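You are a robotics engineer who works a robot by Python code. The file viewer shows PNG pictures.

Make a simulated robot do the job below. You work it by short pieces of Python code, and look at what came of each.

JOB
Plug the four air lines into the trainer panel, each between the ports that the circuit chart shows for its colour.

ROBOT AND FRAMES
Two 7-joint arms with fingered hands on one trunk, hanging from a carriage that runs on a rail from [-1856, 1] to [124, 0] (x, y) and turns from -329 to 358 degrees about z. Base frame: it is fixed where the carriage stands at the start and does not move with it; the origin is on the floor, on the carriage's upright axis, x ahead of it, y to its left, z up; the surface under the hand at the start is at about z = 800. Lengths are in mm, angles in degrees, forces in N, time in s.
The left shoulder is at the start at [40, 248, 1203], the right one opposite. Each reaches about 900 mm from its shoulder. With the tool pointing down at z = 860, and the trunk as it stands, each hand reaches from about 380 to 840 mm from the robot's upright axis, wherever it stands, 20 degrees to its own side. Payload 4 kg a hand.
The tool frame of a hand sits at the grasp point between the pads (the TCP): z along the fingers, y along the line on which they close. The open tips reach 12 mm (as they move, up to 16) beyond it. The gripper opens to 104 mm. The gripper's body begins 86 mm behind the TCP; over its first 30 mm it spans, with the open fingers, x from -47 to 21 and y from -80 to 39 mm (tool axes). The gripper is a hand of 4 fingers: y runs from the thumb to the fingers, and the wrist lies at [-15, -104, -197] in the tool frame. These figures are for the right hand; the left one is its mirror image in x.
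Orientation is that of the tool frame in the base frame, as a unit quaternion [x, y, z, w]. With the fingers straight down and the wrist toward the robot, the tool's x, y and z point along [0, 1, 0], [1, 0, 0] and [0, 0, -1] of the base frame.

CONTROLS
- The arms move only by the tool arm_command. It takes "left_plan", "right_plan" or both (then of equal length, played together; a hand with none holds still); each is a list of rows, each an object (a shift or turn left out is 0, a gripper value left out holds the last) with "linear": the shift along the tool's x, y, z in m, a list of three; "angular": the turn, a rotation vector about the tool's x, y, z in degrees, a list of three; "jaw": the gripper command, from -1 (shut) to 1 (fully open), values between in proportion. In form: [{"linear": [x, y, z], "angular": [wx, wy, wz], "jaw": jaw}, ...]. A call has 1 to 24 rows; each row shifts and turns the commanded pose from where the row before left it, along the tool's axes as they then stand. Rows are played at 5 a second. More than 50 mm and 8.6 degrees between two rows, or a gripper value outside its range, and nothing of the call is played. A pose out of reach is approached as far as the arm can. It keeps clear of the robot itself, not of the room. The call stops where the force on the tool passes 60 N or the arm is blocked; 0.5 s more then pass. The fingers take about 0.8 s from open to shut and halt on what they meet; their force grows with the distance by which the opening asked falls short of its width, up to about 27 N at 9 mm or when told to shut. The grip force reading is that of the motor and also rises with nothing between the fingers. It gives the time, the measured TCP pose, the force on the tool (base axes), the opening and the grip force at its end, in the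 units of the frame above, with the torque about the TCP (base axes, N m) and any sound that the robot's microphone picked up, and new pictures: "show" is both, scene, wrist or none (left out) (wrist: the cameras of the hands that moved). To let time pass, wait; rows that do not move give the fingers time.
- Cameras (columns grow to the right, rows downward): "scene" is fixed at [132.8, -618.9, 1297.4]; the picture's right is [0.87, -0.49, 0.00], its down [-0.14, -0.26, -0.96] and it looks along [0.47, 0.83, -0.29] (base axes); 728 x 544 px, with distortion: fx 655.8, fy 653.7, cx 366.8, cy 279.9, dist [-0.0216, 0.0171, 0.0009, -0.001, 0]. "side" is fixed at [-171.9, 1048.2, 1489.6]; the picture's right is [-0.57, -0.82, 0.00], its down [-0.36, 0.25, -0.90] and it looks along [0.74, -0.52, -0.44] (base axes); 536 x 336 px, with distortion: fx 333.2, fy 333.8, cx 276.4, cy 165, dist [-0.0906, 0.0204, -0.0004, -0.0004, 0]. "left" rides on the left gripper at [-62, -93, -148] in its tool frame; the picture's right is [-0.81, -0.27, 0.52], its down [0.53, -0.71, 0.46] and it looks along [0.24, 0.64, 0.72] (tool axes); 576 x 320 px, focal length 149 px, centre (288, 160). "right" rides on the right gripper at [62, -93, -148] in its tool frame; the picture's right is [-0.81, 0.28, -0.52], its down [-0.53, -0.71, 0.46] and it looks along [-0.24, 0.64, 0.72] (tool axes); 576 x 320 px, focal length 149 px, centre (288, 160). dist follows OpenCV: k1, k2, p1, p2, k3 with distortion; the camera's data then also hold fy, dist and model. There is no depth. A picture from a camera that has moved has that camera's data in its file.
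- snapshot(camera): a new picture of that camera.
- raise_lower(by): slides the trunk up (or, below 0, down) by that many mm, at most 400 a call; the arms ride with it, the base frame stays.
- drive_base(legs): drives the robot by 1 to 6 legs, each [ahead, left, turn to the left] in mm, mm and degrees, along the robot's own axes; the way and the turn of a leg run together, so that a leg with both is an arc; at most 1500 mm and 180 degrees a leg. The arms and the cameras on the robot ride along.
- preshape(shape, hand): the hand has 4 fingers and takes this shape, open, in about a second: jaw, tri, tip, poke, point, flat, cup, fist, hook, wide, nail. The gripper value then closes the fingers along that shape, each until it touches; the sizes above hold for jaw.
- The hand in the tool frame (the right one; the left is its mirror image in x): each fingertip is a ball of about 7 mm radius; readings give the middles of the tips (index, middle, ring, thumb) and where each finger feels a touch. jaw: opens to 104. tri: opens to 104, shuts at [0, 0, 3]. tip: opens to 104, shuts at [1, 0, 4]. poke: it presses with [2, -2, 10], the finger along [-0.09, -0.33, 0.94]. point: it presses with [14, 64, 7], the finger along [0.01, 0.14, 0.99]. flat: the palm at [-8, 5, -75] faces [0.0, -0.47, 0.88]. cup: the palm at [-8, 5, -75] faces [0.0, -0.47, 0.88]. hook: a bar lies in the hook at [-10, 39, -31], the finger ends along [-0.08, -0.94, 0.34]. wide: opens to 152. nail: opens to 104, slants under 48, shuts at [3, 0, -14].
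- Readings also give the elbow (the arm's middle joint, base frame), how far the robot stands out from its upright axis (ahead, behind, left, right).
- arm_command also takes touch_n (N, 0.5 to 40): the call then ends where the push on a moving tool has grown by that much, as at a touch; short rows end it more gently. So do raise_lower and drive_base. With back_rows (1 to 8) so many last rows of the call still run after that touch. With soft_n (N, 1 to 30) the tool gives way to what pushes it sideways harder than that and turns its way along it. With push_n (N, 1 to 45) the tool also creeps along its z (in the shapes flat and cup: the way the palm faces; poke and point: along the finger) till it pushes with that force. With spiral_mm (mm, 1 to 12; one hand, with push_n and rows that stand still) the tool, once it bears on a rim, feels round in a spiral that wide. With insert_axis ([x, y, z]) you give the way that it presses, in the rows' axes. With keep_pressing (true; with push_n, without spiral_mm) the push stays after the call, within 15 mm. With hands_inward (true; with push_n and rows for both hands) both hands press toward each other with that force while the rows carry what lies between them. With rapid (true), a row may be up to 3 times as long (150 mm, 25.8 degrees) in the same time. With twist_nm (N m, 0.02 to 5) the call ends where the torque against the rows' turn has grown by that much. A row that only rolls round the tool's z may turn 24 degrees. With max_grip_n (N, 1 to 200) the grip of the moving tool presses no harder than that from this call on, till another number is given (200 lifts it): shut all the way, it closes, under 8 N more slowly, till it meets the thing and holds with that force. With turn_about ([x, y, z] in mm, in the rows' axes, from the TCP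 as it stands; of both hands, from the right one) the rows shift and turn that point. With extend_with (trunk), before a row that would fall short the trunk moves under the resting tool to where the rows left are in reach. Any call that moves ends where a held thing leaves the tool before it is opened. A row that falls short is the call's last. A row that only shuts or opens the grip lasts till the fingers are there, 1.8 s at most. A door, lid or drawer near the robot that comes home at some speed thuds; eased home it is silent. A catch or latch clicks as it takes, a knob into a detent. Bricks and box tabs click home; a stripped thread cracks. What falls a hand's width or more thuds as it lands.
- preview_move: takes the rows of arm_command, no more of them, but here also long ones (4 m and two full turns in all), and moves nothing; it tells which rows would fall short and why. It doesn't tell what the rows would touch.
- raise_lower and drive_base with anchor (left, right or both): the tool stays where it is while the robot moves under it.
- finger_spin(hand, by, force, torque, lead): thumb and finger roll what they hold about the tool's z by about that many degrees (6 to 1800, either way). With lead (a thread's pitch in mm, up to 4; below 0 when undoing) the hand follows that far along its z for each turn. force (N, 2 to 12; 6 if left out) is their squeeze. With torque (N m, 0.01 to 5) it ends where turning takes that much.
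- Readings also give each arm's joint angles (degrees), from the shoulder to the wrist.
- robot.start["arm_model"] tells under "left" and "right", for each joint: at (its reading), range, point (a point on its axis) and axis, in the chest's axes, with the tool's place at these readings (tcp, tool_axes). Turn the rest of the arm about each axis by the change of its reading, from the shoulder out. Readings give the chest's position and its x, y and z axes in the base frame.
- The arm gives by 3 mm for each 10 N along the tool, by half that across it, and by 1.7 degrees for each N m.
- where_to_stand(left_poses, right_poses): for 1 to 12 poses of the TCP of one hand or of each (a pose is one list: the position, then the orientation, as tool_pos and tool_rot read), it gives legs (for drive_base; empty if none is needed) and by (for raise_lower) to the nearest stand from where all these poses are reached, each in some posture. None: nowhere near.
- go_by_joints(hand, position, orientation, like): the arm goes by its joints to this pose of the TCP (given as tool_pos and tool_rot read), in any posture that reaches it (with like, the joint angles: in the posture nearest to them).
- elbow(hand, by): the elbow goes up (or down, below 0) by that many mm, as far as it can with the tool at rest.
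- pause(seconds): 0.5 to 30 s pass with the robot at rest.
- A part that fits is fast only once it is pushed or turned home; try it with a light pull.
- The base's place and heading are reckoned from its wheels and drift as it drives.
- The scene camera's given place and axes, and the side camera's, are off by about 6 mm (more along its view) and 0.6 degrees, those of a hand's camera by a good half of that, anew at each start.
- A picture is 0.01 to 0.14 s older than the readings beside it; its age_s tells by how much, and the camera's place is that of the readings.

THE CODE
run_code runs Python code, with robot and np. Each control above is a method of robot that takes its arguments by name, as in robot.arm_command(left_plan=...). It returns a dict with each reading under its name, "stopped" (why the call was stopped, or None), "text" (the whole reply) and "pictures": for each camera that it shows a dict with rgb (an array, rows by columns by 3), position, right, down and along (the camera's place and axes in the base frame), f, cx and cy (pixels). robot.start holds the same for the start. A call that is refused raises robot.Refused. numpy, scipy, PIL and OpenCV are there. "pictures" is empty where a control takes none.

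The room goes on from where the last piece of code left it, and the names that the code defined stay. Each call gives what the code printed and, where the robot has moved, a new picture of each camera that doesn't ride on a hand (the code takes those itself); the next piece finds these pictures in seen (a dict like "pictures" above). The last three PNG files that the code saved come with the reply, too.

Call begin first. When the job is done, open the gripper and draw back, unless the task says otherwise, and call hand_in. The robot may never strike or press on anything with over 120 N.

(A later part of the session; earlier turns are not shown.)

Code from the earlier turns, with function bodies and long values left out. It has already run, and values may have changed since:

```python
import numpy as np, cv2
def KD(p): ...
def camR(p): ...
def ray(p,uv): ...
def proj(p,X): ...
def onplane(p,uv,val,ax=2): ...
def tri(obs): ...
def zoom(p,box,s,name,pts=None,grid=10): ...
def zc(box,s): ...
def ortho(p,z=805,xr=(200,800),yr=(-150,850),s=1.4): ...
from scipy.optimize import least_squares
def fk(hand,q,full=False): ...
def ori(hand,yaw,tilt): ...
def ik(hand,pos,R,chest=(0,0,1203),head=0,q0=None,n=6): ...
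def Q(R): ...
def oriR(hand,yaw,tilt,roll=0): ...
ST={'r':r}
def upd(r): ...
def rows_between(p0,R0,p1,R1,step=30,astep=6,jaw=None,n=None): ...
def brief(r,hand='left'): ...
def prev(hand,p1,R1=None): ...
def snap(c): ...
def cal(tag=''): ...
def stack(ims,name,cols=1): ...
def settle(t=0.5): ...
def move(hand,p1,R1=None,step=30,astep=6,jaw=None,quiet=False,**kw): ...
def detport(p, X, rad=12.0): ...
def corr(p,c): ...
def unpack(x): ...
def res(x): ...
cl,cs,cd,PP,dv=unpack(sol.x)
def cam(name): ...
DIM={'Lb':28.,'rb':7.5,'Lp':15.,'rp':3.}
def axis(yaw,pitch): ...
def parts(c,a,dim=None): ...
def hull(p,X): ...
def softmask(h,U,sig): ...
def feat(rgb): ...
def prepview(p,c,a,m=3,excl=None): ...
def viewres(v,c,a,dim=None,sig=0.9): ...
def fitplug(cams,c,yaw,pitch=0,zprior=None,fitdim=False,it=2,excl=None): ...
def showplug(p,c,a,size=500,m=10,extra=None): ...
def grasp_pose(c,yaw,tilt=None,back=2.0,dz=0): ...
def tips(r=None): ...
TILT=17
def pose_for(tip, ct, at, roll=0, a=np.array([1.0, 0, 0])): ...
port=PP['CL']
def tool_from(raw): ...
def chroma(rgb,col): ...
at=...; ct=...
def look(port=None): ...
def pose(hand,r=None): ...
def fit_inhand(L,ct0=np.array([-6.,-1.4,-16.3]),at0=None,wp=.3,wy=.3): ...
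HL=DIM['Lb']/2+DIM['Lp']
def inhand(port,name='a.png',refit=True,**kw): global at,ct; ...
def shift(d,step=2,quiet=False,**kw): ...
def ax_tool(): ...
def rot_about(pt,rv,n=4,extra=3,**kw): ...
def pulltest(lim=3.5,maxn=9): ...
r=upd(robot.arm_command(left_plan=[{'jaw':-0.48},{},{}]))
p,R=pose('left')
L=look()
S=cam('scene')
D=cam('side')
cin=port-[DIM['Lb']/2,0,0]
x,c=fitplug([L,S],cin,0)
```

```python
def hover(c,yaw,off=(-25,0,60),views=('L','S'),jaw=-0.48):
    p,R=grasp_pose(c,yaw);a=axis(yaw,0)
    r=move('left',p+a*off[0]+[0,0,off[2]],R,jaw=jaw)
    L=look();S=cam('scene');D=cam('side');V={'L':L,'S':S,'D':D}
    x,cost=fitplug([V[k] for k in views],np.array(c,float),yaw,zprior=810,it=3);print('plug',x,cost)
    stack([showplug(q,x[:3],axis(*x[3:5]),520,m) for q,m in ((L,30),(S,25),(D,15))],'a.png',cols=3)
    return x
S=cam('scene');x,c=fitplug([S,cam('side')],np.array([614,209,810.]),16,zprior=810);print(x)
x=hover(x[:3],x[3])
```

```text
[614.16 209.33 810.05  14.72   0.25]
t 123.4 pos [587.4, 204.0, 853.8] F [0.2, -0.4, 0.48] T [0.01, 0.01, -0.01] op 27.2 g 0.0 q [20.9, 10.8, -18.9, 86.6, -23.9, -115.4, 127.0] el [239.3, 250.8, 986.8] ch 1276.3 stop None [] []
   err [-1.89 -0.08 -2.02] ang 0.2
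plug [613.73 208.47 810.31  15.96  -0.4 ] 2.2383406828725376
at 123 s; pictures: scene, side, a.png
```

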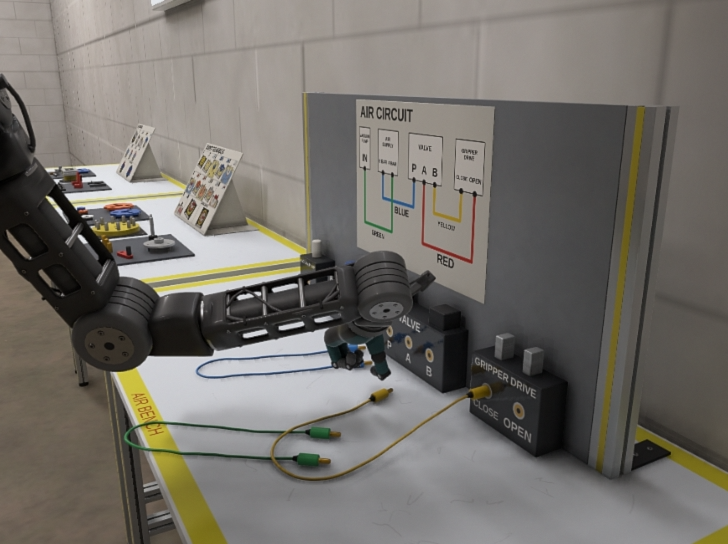

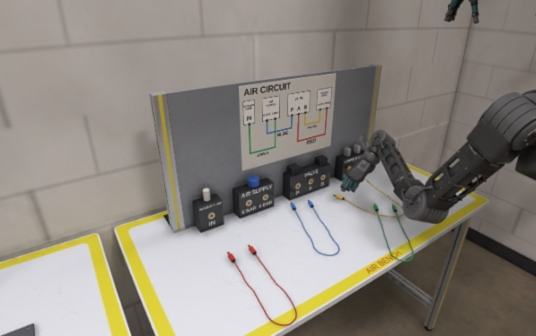

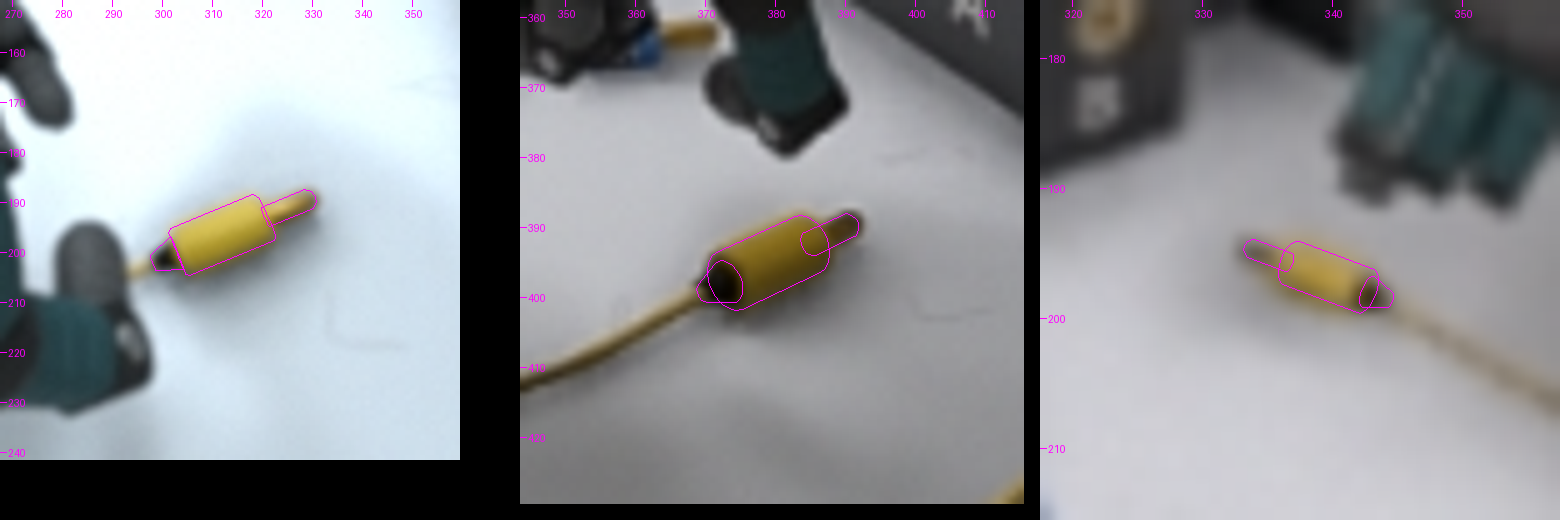

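```python
def descend(x,back=1.5):
    p,R=grasp_pose([x[0],x[1],809.9],x[3],back=back)
    move('left',p+[0,0,24],R,quiet=True)
    move('left',p+[0,0,5],R,step=8,quiet=True)
    p1,R1=pose('left');e=p-p1;e[2]=0;print('xy err',e)
    if np.linalg.norm(e)>1.2: shift(e*.8,quiet=True)
    r=shift([0,0,-12],step=1.5,touch_n=2.0)
    r=settle();print('tips',tips()[[0,3]].ravel())
    return r
def grab(lift=28):
    p0,R0=pose('left');dn=[float(v) for v in R0.T@[0,0,-1.]]
    r=upd(robot.arm_command(left_plan=[{'jaw':-1},{},{}],max_grip_n=5,push_n=3,insert_axis=dn));brief(r)
    r=upd(robot.arm_command(left_plan=[{'jaw':-1},{},{}],max_grip_n=10));
    r=shift([0,0,7],step=4,quiet=True)
    r=upd(robot.arm_command(left_plan=[{'jaw':-1},{},{}],max_grip_n=18));
    r=upd(robot.arm_command(left_plan=[{'jaw':-1},{},{}],max_grip_n=200));
    r=shift([0,0,lift],step=8,quiet=True);r=settle();brief(r);print(r['left_fingertips'])
    return r
def capmask(p,tool,caps):
    P,R=tool;H,W=p['rgb'].shape[:2];m=np.zeros((H,W),np.uint8)
    for a,b,rad in caps:
        for t in np.linspace(0,1,12):
            X=P+R@(np.array(a)*(1-t)+np.array(b)*t);u=proj(p,X);z=(X-p['position'])@p['along']
            cv2.circle(m,(int(round(u[0]*16)),int(round(u[1]*16))),int(rad*p['f']/z*16),1,-1,shift=4)
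    return m>0
THUMB=[((-2.5,-14,-15),(-1,-38,-13),9.5),((-1,-39,-14),(0,-45,-65),12)]
r=descend(x)
r=grab()
port=PP['B']
L,S=inhand(port)
m=capmask(S,L['avg'],THUMB);im=S['rgb'].copy();im[m]=im[m]*.6+np.array([90,0,90]);u=proj(S,L['avg'][0])
stack([zoom(S,(u[0]-30,u[1]-45,u[0]+30,u[1]+15),10,None),zoom(im,(u[0]-30,u[1]-45,u[0]+30,u[1]+15),10,None)],'b.png',cols=2)
```

```text
xy err [-0.78  1.09  0.  ]
t 128.4 pos [613.6, 210.8, 794.9] F [0.1, 0.6, 0.4] T [0.02, 0.0, -0.02] op 27.1 g 0.0 q [24.1, 8.3, -17.7, 71.3, -24.0, -105.1, 131.6] el [253.3, 238.5, 996.8] ch 1276.3 stop stopped in row 6 (left hand): the force on the tool changed by as much as was asked; the commanded pose now lies on the row's line, as far along as the tool got ["stopped in row 6 (left hand): the force on the tool changed by as much as was asked; the commanded pose now lies on the row's line, as far along as the tool got"] []
tips [605.7  230.15 808.27 617.75 191.06 810.53]
t 131.1 pos [613.8, 210.5, 793.8] F [-0.3, -0.49, 3.43] T [0.04, -0.01, 0.01] op 10.1 g 4.5 q [24.1, 8.3, -17.7, 71.2, -24.1, -105.0, 131.7] el [253.3, 238.5, 996.8] ch 1276.3 stop None [] ['left_touch: [[-3.0, 7.5, -13.6], -, -, [-2.5, -7.7, -14.3]]']
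t 135.8 pos [613.7, 211.3, 826.7] F [0.01, 0.21, -0.37] T [-0.02, 0.0, -0.03] op 7.9 g 26.7 q [24.3, 9.0, -17.1, 76.4, -24.4, -109.5, 128.7] el [253.4, 239.6, 995.8] ch 1276.3 stop None [] ['left_touch: [[-4.1, 5.9, -14.2], -, -, [-3.4, -8.1, -14.6]]']
[[-4.2, 9.3, -14.0], [7.8, -1.8, -59.0], [25.3, -5.8, -64.7], [-2.0, -12.6, -16.2]]
ct [ -4.03  -0.97 -16.01] at [-0.95 -0.06  0.3 ] tilt 17.2 world dir [ 0.97  0.22 -0.01] tip-port avg [-71.39   2.25 -14.7 ] cam [-70.98   2.16 -14.92]
at 136 s; pictures: scene, side, a.png, b.png
```

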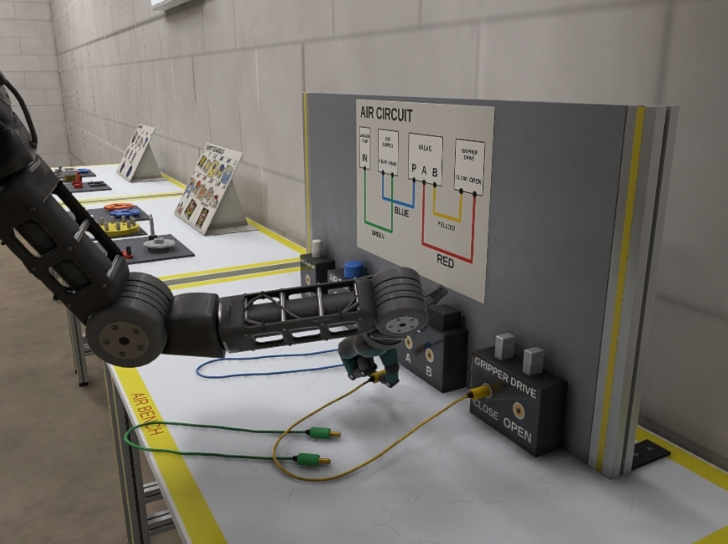

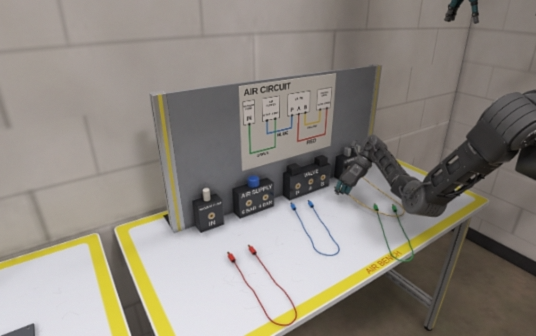

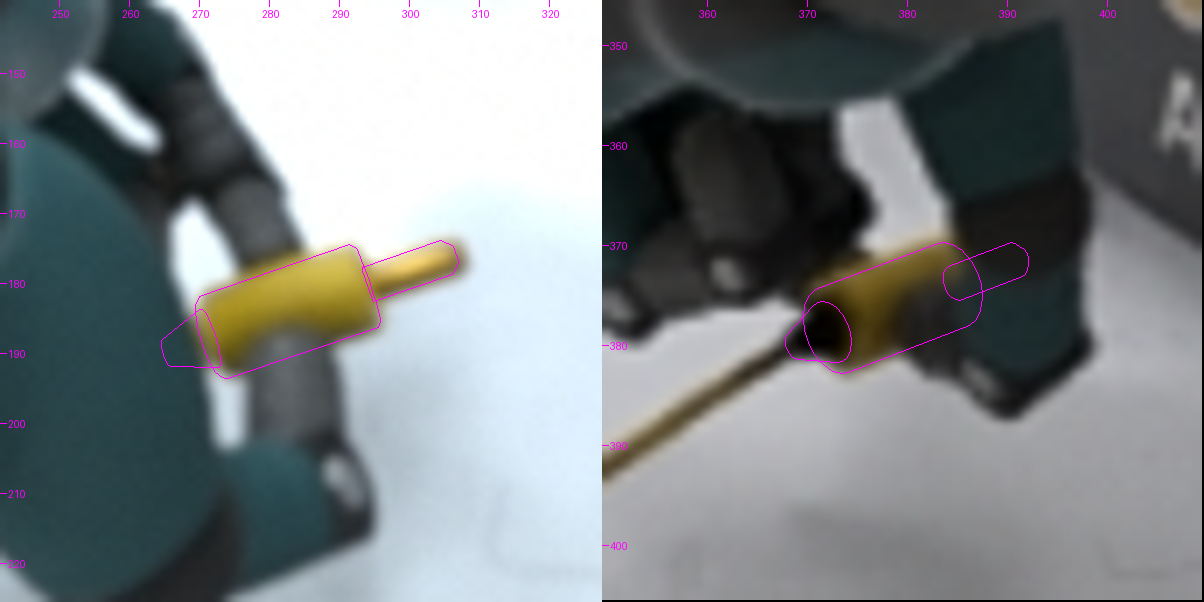

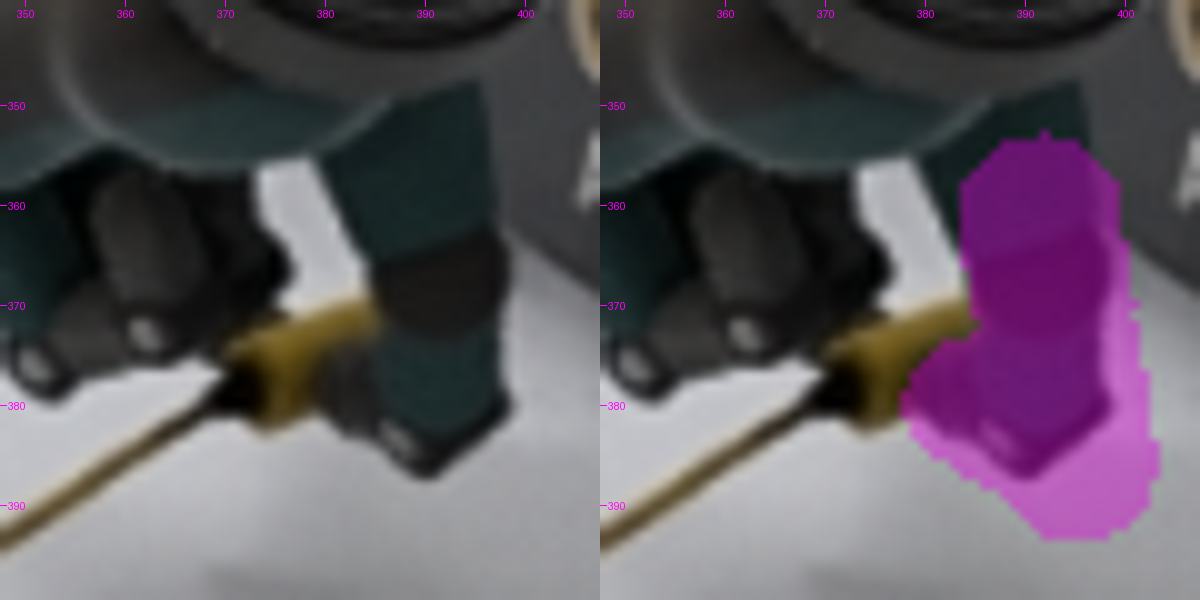

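```python
THUMB=[((-2.5,-14,-15),(-1,-30,-16),8.5),((-1,-31,-17),(0,-40,-65),11)]
def handmask(L,c,a):
    p,R=L['tool'];H,W=L['rgb'].shape[:2];yy,xx=np.mgrid[:H,:W];U=np.c_[xx.ravel(),yy.ravel()].astype(float)
    d=proj(L,c+a*10)-proj(L,c);d/=np.linalg.norm(d)
    s=((U-proj(L,c))@d).reshape(H,W);t=((U-proj(L,c))@np.array([-d[1],d[0]])).reshape(H,W)
    th=(proj(L,p+R@np.array([-2.4,-14.5,-15]))-proj(L,c))@d
    return ((np.abs(s-th)<8.5)&(t>1.0))|((np.abs(s-th-2)<9)&(t<-6.5))|((xx<273.5)&(np.abs(t)>4))|(xx<271)
def fit_joint(L,S,ct0,at0,ws=1.5):
    pL,RL=L['tool'];pS,RS=L['avg']
    def dirn(x): 
        v=np.array([-np.cos(np.radians(x[4])),np.tan(np.radians(x[3])),np.sin(np.radians(x[4]))]);return v/np.linalg.norm(v)
    x=np.r_[ct0,np.degrees(np.arcsin(at0[1])),np.degrees(np.arctan2(at0[2],-at0[0])),0,0,0]
    mS=capmask(S,L['avg'],THUMB)
    for k in range(3):
        a=dirn(x)
        vL=prepview(L,pL+RL@x[:3],RL@a,3,handmask(L,pL+RL@x[:3],RL@a));vS=prepview(S,pS+RS@x[:3]+x[5:],RS@a,1.5,mS)
        def f(x):
            a=dirn(x);mid=np.array([-3,-1.2,-16.]);on=x[:3]+a*((mid-x[:3])@a)
            return np.r_[viewres(vL,pL+RL@x[:3],RL@a),ws*viewres(vS,pS+RS@x[:3]+x[5:],RS@a,sig=.7),x[5:]*.2,(on[1:]-mid[1:])*.3,(x[3]+4)*.02,(x[4]-15)*.02]
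        xs=x.copy();s_=least_squares(lambda d:f(xs+d-1),np.ones(8),diff_step=0.05,loss='soft_l1',f_scale=.15,max_nfev=25);x=xs+s_.x-1
    a=dirn(x);print('joint',x,s_.cost)
    stack([showplug(L,pL+RL@x[:3],RL@a,650,12),showplug(S,pS+RS@x[:3]+x[5:],RS@a,650,8)],'b.png',cols=2)
    return x[:3],a
r=move('left',(635,214,845),ori('left',-25,TILT),step=12,astep=4)
L,S=inhand(port)
ct2,at2=fit_joint(L,S,ct,at)
```

```text
t 138.9 pos [634.7, 214.3, 845.3] F [-0.35, -0.06, -0.36] T [0.02, 0.03, 0.01] op 7.9 g 27.1 q [15.9, 23.4, -20.8, 93.7, -11.6, -89.8, 100.6] el [225.7, 328.0, 992.5] ch 1276.5 stop None [] ['left_touch: [[-4.1, 6.0, -14.1], -, -, [-4.0, -9.5, -14.8]]']
   err [ 0.07 -0.48 -0.48] ang 0.59
ct [ -4.6   -0.35 -15.88] at [-0.96 -0.01  0.29] tilt 16.7 world dir [ 0.9  -0.43  0.  ] tip-port avg [-52.34 -13.26   3.71] cam [-51.96 -14.03   2.93]
joint [ -4.53  -0.29 -15.58  -0.28  16.64   0.32   0.05   1.11] 1.7147787172163578
at 139 s; pictures: scene, side, a.png, b.png
```

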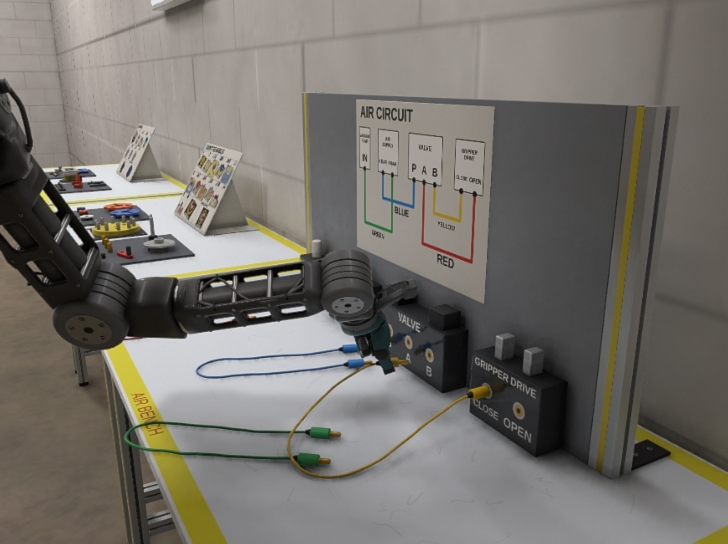

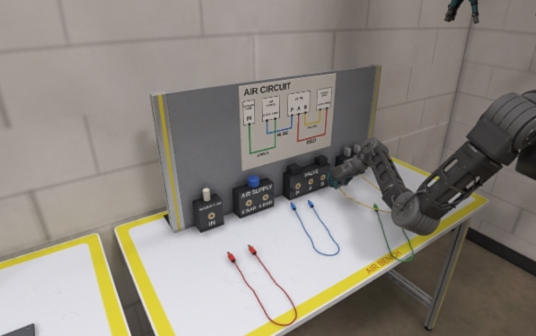

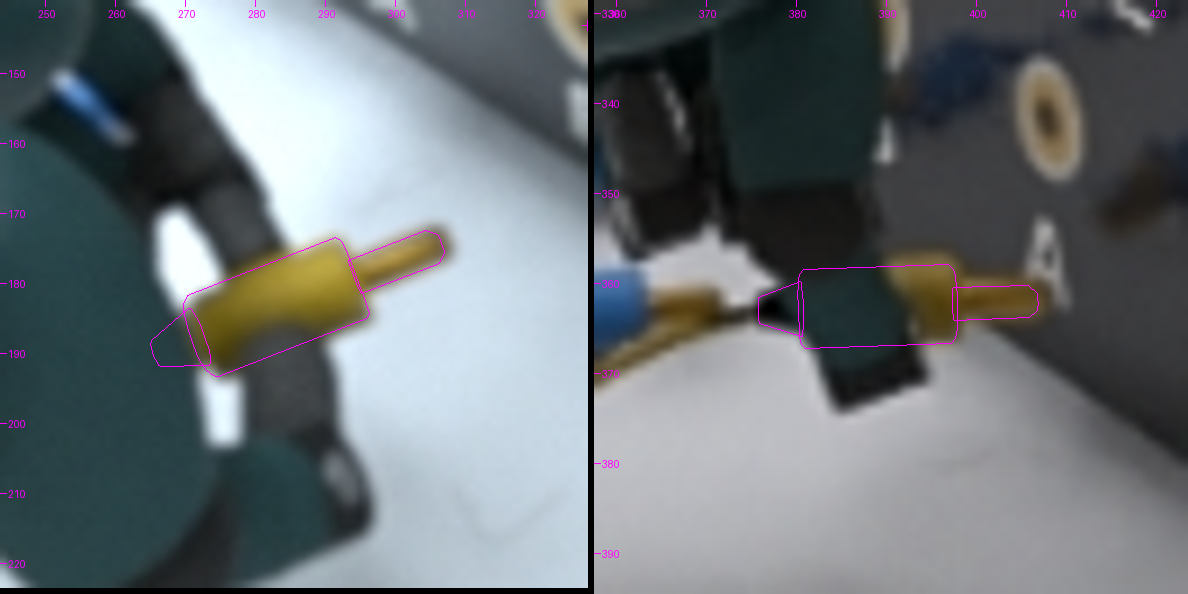

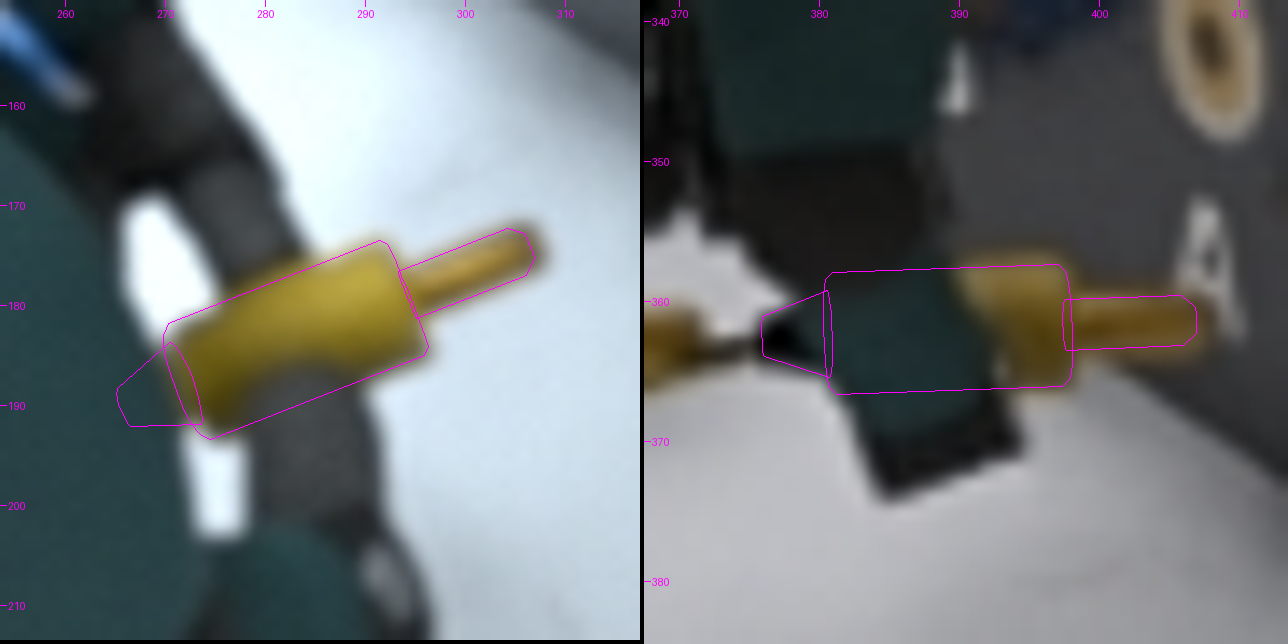

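```python
BIAS=np.array([0,1.2,-2.0]);AIM=axis(1.3,-2.0)
def lineup(port,dist,roll,step=10,**kw):
    p,R=pose_for(port+BIAS-[dist,0,0],ct,at,roll=roll,a=AIM)
    move('left',p,R,step=step,astep=3,quiet=True);return inhand(port,**kw)
lineup(port,22,-10,name='b.png');lineup(port,6,-10,step=6);
```

```text
ct [ -4.04  -0.56 -16.05] at [-0.96 -0.04  0.29] tilt 16.9 world dir [ 1.   -0.02 -0.04] tip-port avg [-22.14  -1.01  -1.07] cam [-21.31  -1.51  -0.13]
ct [ -4.1   -0.52 -16.11] at [-0.96 -0.05  0.29] tilt 16.9 world dir [ 1.    0.02 -0.03] tip-port avg [-7.51  2.15 -2.26] cam [-7.12  1.25 -2.11]
at 144 s; pictures: scene, side, b.png, a.png
```

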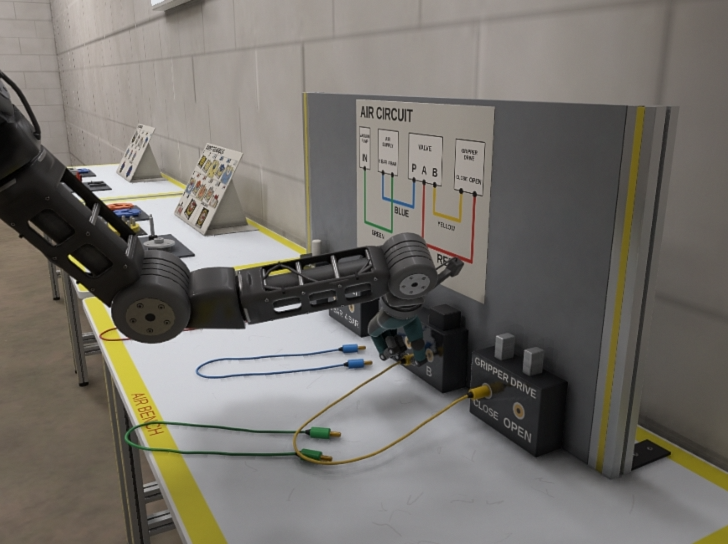

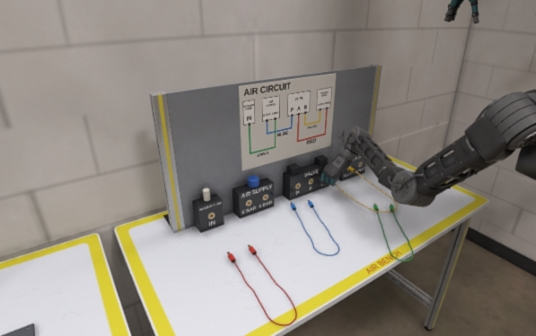

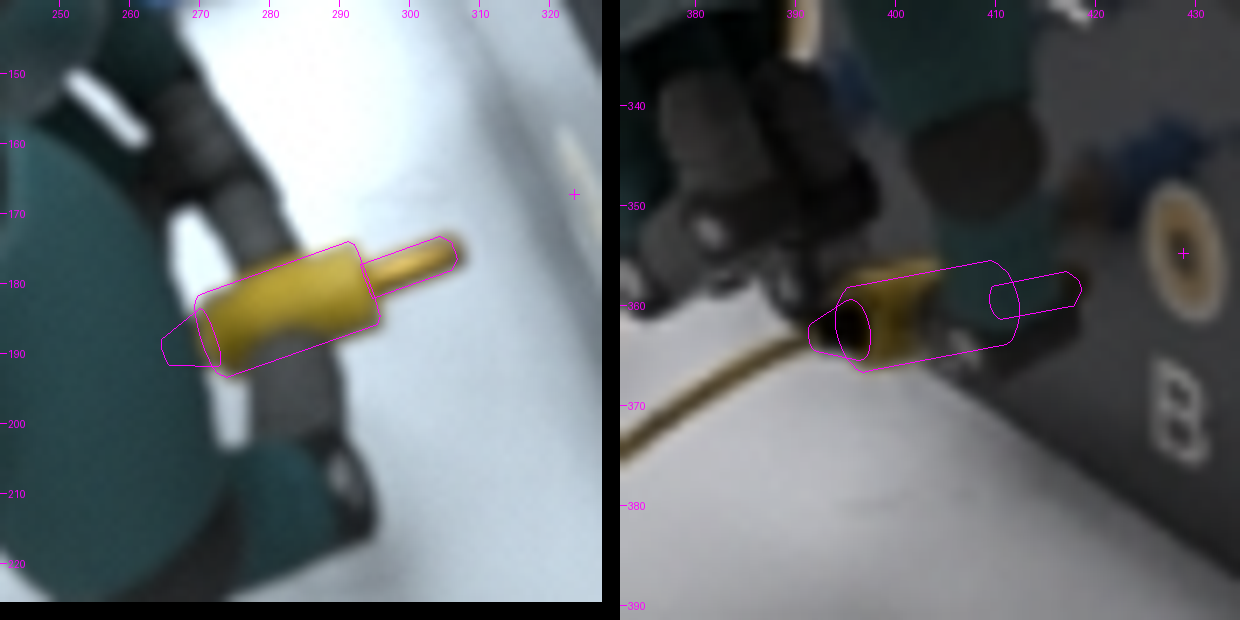

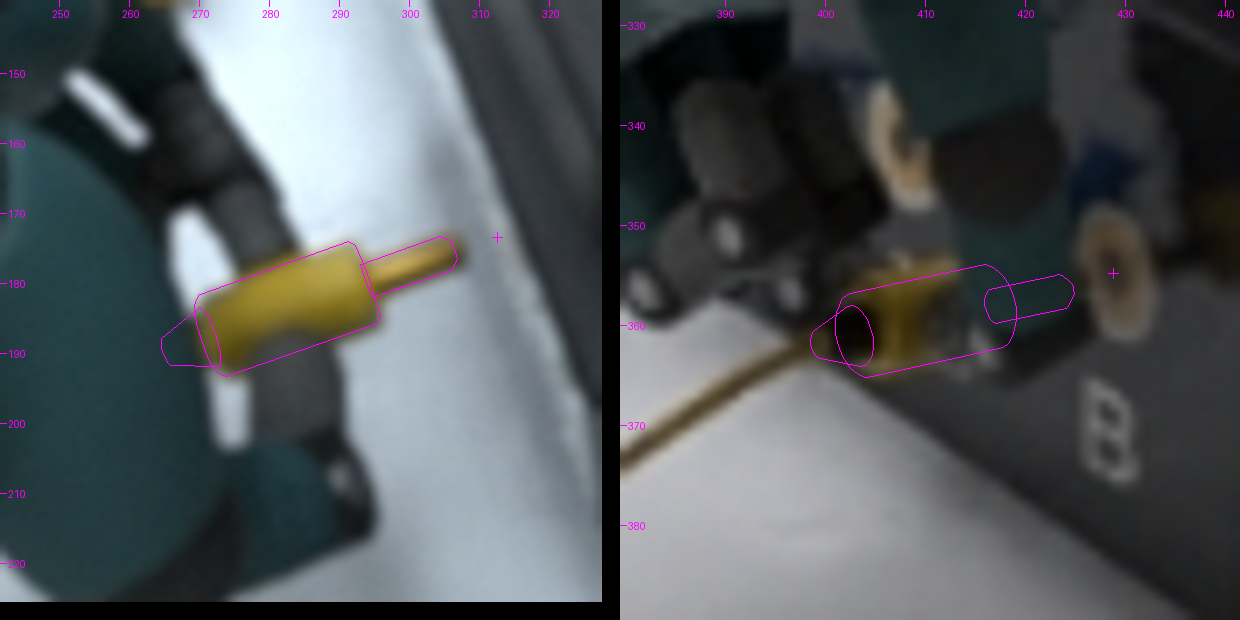

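```python
def depth(port):
    p,R=pose('left');d=p+R@(ct+at*HL)-port;print('tip-port',d);return d[0]
r=shift([16,-0.3,0.2],step=1.2,touch_n=4)
r=settle();brief(r);d=depth(port)
if d>2.5:
    r=upd(robot.arm_command(left_plan=[{}]*14,push_n=16,insert_axis=ax_tool(),soft_n=3));brief(r);depth(port)
inhand(port,refit=False);
```

```text
t 147.0 pos [690.3, 212.9, 840.9] F [-1.0, -0.2, 0.4] T [0.02, -0.04, 0.02] op 7.7 g 27.0 q [32.7, 11.7, -13.7, 67.6, -13.2, -97.1, 116.5] el [295.6, 250.1, 1024.6] ch 1277.0 stop stopped in row 14 (left hand): the force on the tool changed by as much as was asked; the commanded pose now lies on the row's line, as far along as the tool got ["stopped in row 14 (left hand): the force on the tool changed by as much as was asked; the commanded pose now lies on the row's line, as far along as the tool got"] ['left_touch: [[-3.2, 5.6, -14.4], -, -, [-2.2, -8.1, -14.7]]']
t 147.5 pos [690.3, 212.9, 840.9] F [-1.43, 0.03, 0.42] T [0.0, -0.04, -0.02] op 7.7 g 27.7 q [32.7, 11.7, -13.7, 67.5, -13.2, -97.1, 116.5] el [295.6, 250.1, 1024.6] ch 1277.0 stop None [] ['left_touch: [[-3.6, 6.8, -13.8], -, -, [-1.3, -7.4, -15.1]]']
tip-port [ 5.35  1.7  -1.79]
t 150.7 pos [695.9, 214.3, 838.6] F [-11.83, -0.01, 2.42] T [0.03, -0.24, 0.09] op 7.6 g 26.8 q [34.3, 11.3, -13.8, 64.9, -13.8, -95.9, 117.2] el [302.7, 244.4, 1029.6] ch 1277.7 stop None [] ['left_touch: [[-2.3, 8.0, -13.7], -, -, [0.3, -7.7, -16.2]]']
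tip-port [10.9   2.55 -2.46]
ct [ -4.1   -0.52 -16.11] at [-0.96 -0.05  0.29] tilt 16.9 world dir [ 1.    0.03 -0.03] tip-port avg [10.9   2.55 -2.46] cam [10.65  1.89 -1.83]
at 151 s; pictures: scene, side, a.png
```

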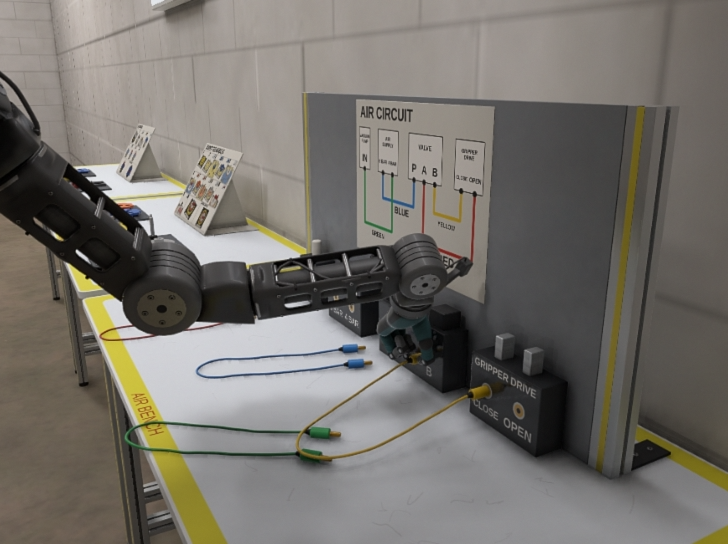

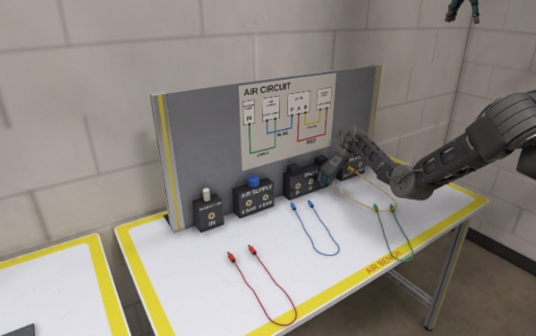

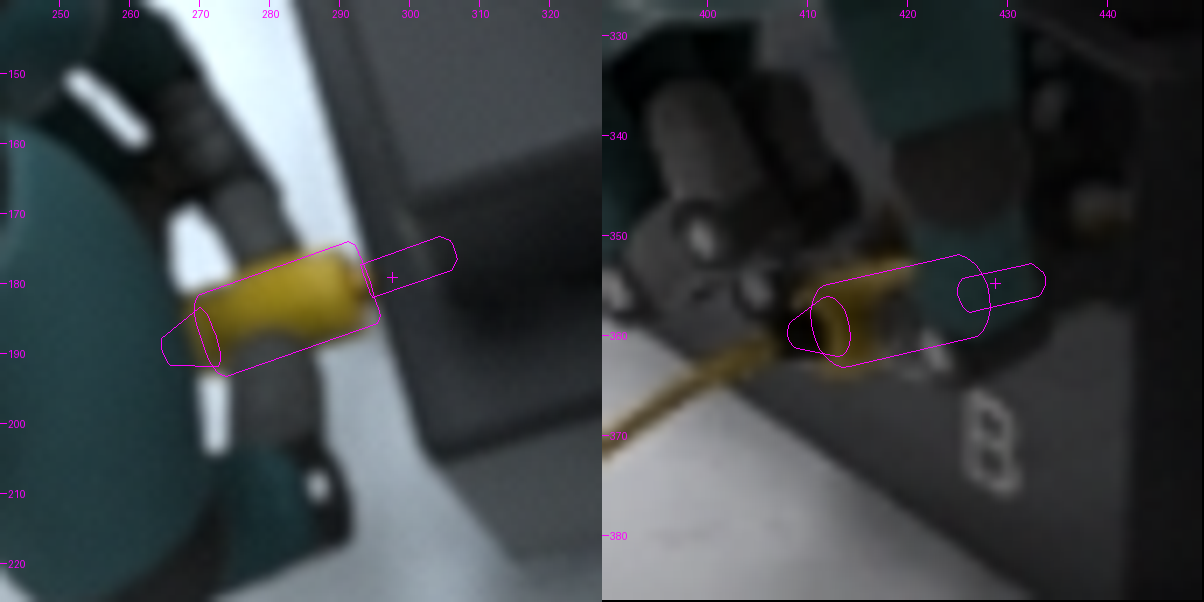

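```python
r=rot_about(port+[3,1,-2],[0,3,1.2],n=6,extra=8,push_n=16,insert_axis=ax_tool(),soft_n=3);depth(port)
inhand(port,refit=False);
```

```text
t 153.7 pos [695.3, 213.6, 839.5] F [-15.44, 0.43, 2.44] T [-0.04, -0.25, 0.13] op 7.5 g 27.1 q [37.7, 10.3, -13.4, 59.8, -13.2, -98.2, 115.9] el [313.7, 238.1, 1042.2] ch 1277.7 stop None [] ['left_touch: [[-3.0, 7.3, -14.1], -, -, [0.2, -7.3, -15.7]]']
tip-port [11.64  2.76 -4.58]
ct [ -4.1   -0.52 -16.11] at [-0.96 -0.05  0.29] tilt 16.9 world dir [ 0.99  0.05 -0.1 ] tip-port avg [11.64  2.76 -4.58] cam [11.73  2.34 -4.87]
at 154 s; pictures: scene, side, a.png
```

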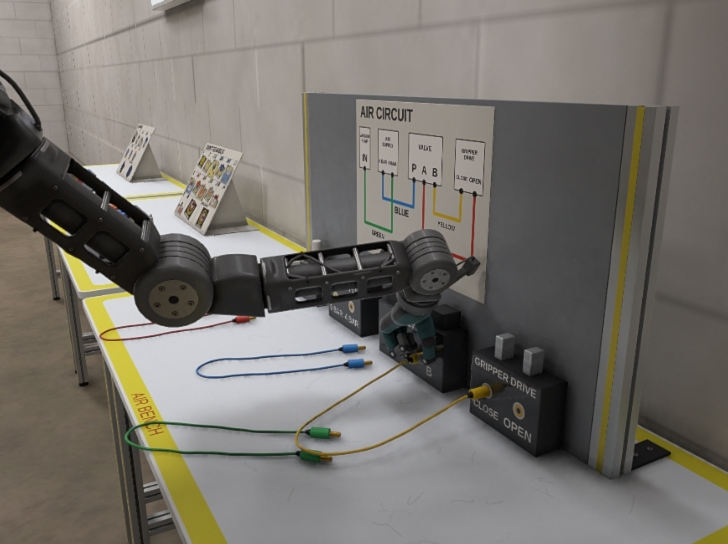

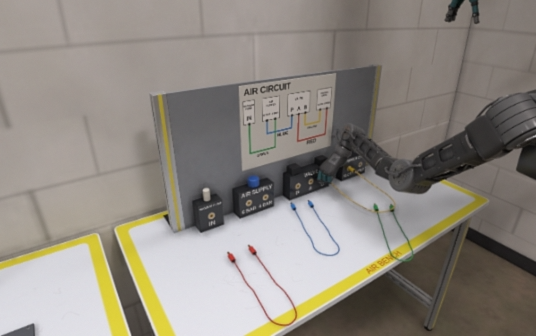

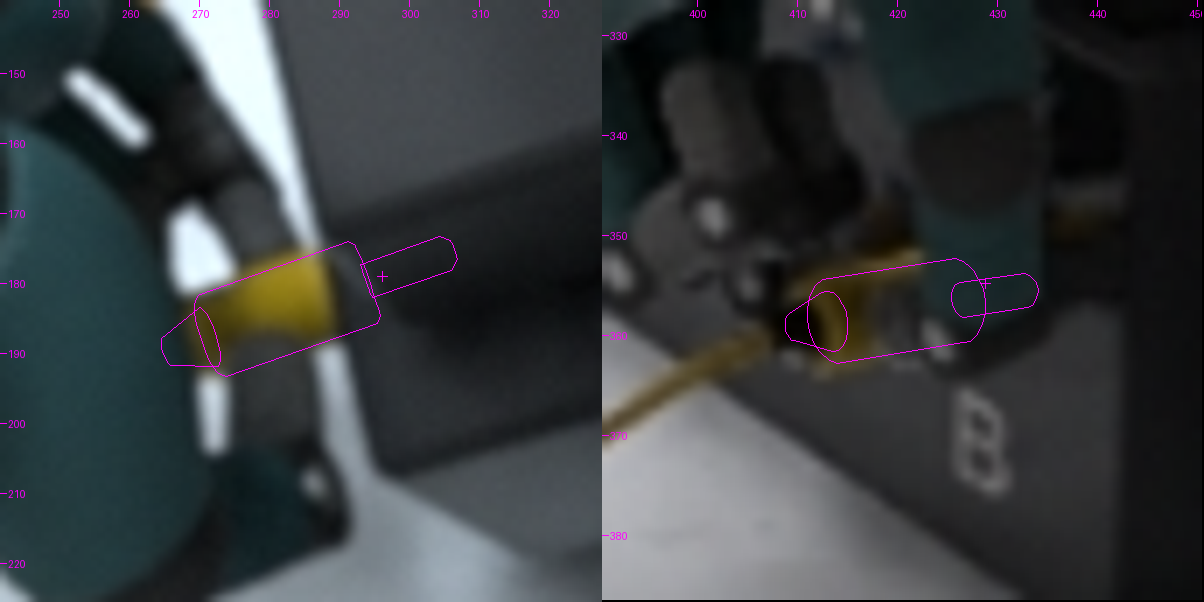

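```python
p,R=pose('left');up=[float(v) for v in R.T@[0,0,0.00025]]
r=upd(robot.arm_command(left_plan=[{'linear':up}]*4+[{}]*10,push_n=16,insert_axis=ax_tool(),soft_n=1));brief(r);depth(port)
inhand(port,refit=False);
```

```text
t 156.7 pos [696.4, 213.5, 840.9] F [-15.2, 0.12, 0.89] T [-0.01, -0.28, 0.17] op 7.3 g 27.0 q [38.2, 10.3, -13.4, 59.3, -13.2, -98.2, 115.7] el [320.9, 236.4, 1044.8] ch 1277.7 stop None [] ['left_touch: [[-3.0, 6.7, -13.5], -, -, [0.2, -6.6, -15.4]]']
tip-port [12.77  2.69 -3.36]
ct [ -4.1   -0.52 -16.11] at [-0.96 -0.05  0.29] tilt 16.9 world dir [ 0.99  0.05 -0.1 ] tip-port avg [12.77  2.69 -3.36] cam [12.86  2.32 -3.78]
at 157 s; pictures: scene, side, a.png
```

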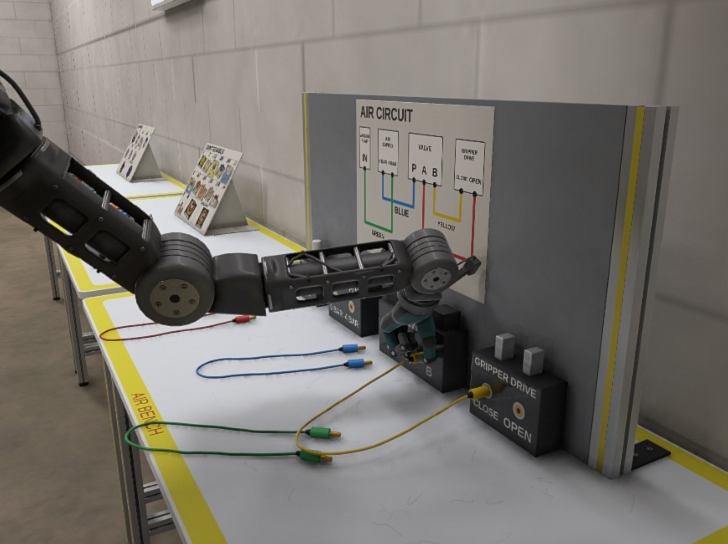

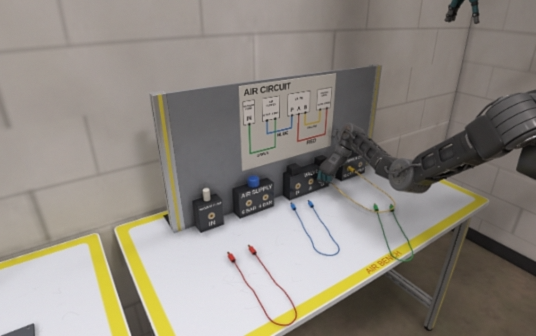

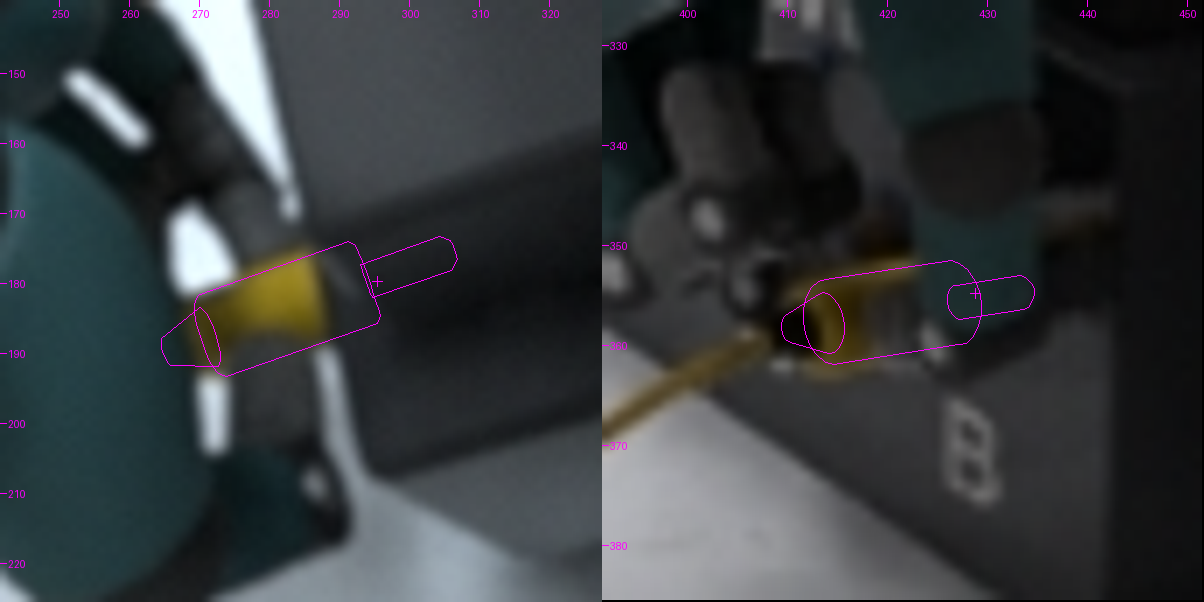

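```python
r=rot_about(port+[-15,1,-2],[0,-1,4],n=6,extra=8,push_n=16,insert_axis=ax_tool(),soft_n=1.5);depth(port)
inhand(port,refit=False);
```

```text
t 159.9 pos [700.0, 213.1, 840.0] F [-13.25, -1.13, 0.31] T [0.05, -0.17, 0.09] op 7.3 g 27.3 q [41.3, 9.1, -12.7, 54.0, -13.8, -98.7, 117.8] el [329.4, 228.7, 1058.2] ch 1277.7 stop None ['heard: snap'] ['left_touch: [[-3.7, 6.6, -13.8], -, -, [0.2, -6.6, -15.4]]']
tip-port [16.86  4.61 -3.89]
ct [ -4.1   -0.52 -16.11] at [-0.96 -0.05  0.29] tilt 16.9 world dir [ 0.99  0.11 -0.12] tip-port avg [16.86  4.61 -3.89] cam [17.44  4.81 -3.34]
at 160 s; pictures: scene, side, a.png
```

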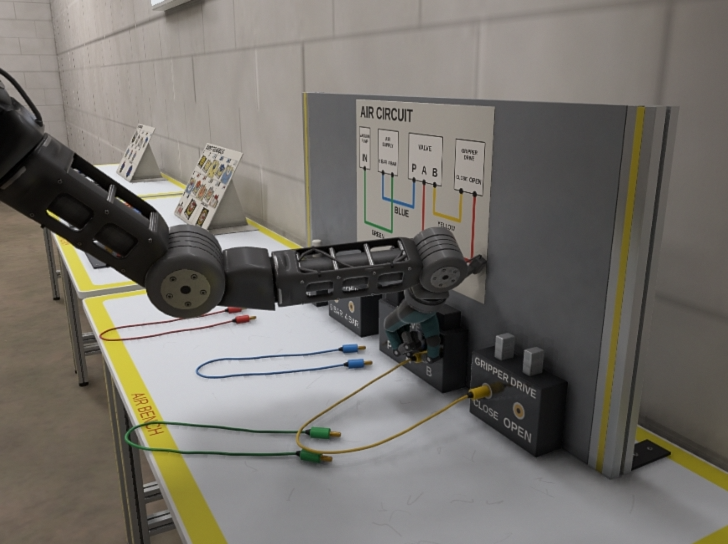

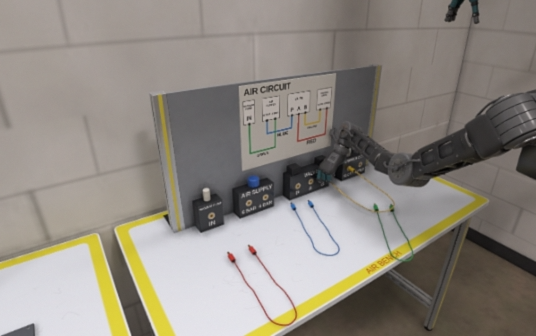

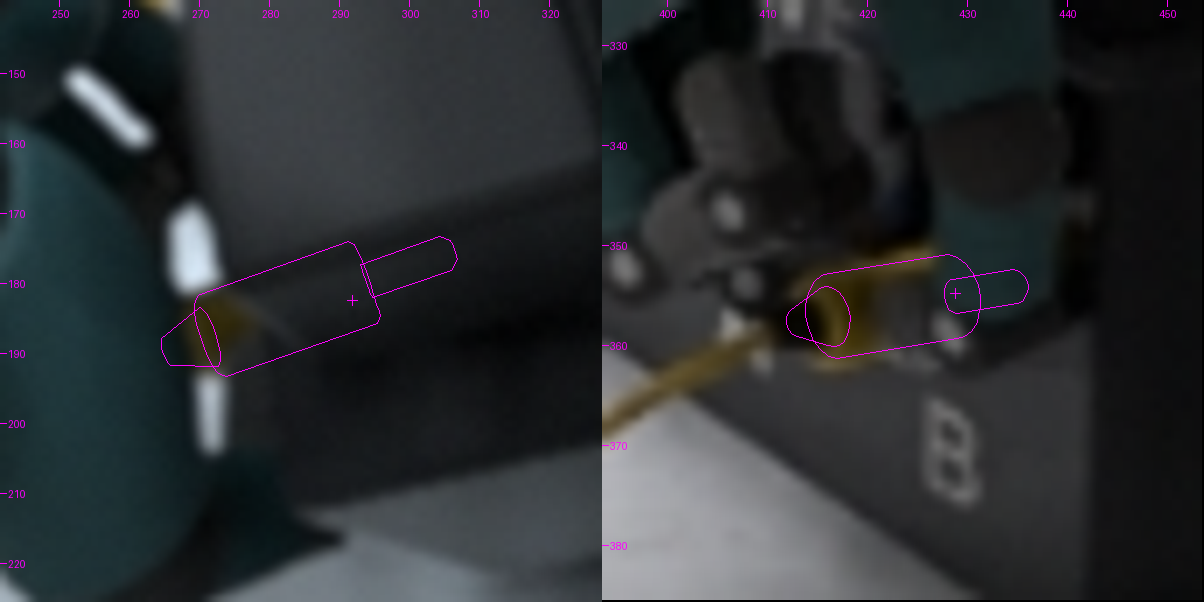

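```python
print('camera',look()['position'])
def pulltest(lim=3.0):
    f=ST['r'].get('left_mean force',ST['r']['left_force']);x0=pose('left')[0][0]
    for i in range(10):
        st=max(1.0,min(3,(lim-f[0])/4))
        r=shift([-st,0,0],quiet=True);r=settle();f=r['left_mean force'];print(i,r['left_tool_pos'],f,[l for l in r['text'].split('\n') if 'heard' in l])
        if f[0]>lim: shift([1.2,0,0],quiet=True);return True
        if r['left_tool_pos'][0]<x0-7: return False
    return False
def release(port,roll=-10,to=None):
    r=upd(robot.arm_command(left_plan=[{'jaw':-0.48},{},{}]));brief(r)
    p,R=pose('left')
    move('left',p+[-10,0,0]-R[:,2]*25,R,step=8,quiet=True)
    move('left',(630,port[1]+5,895),oriR('left',0,TILT,roll),quiet=True)
    L=look();S=cam('scene');D=cam('side')
    cin=port-[DIM['Lb']/2,0,0]
    x,c=fitplug([L,S],cin,0);print('seat',x,x[:3]-cin,c)
    stack([showplug(q,cin,np.array([1.,0,0]),500,m) for q,m in ((L,14),(S,12),(D,10))],'a.png',cols=3)
if pulltest(): release(port)
ortho(cam('scene'),z=808).save('b.png')
```

```text
camera [ 752.04  155.19 1011.22]
0 [699.5, 212.9, 840.2] [-8.51, -0.59, -0.61] []
1 [700.0, 213.2, 841.6] [-4.13, -0.87, -2.34] []
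2 [699.6, 213.2, 842.0] [-1.25, -1.41, -4.39] []
3 [698.5, 212.9, 842.3] [0.47, -0.48, -5.23] []
4 [698.1, 212.8, 842.6] [2.74, -0.51, -5.71] []
5 [699.1, 213.1, 842.8] [4.39, -0.77, -5.15] []
t 168.2 pos [699.5, 213.2, 842.5] F [-0.02, -0.01, -0.33] T [0.01, 0.01, 0.0] op 27.9 g 0.1 q [40.3, 9.1, -12.6, 55.7, -13.9, -99.5, 117.7] el [326.6, 229.2, 1047.8] ch 1276.6 stop None [] []
seat [698.8  215.47 858.18  -0.26   1.98] [-0.5   1.23  0.71] 2.962592887928186
at 171 s; pictures: scene, side, a.png, b.png
```

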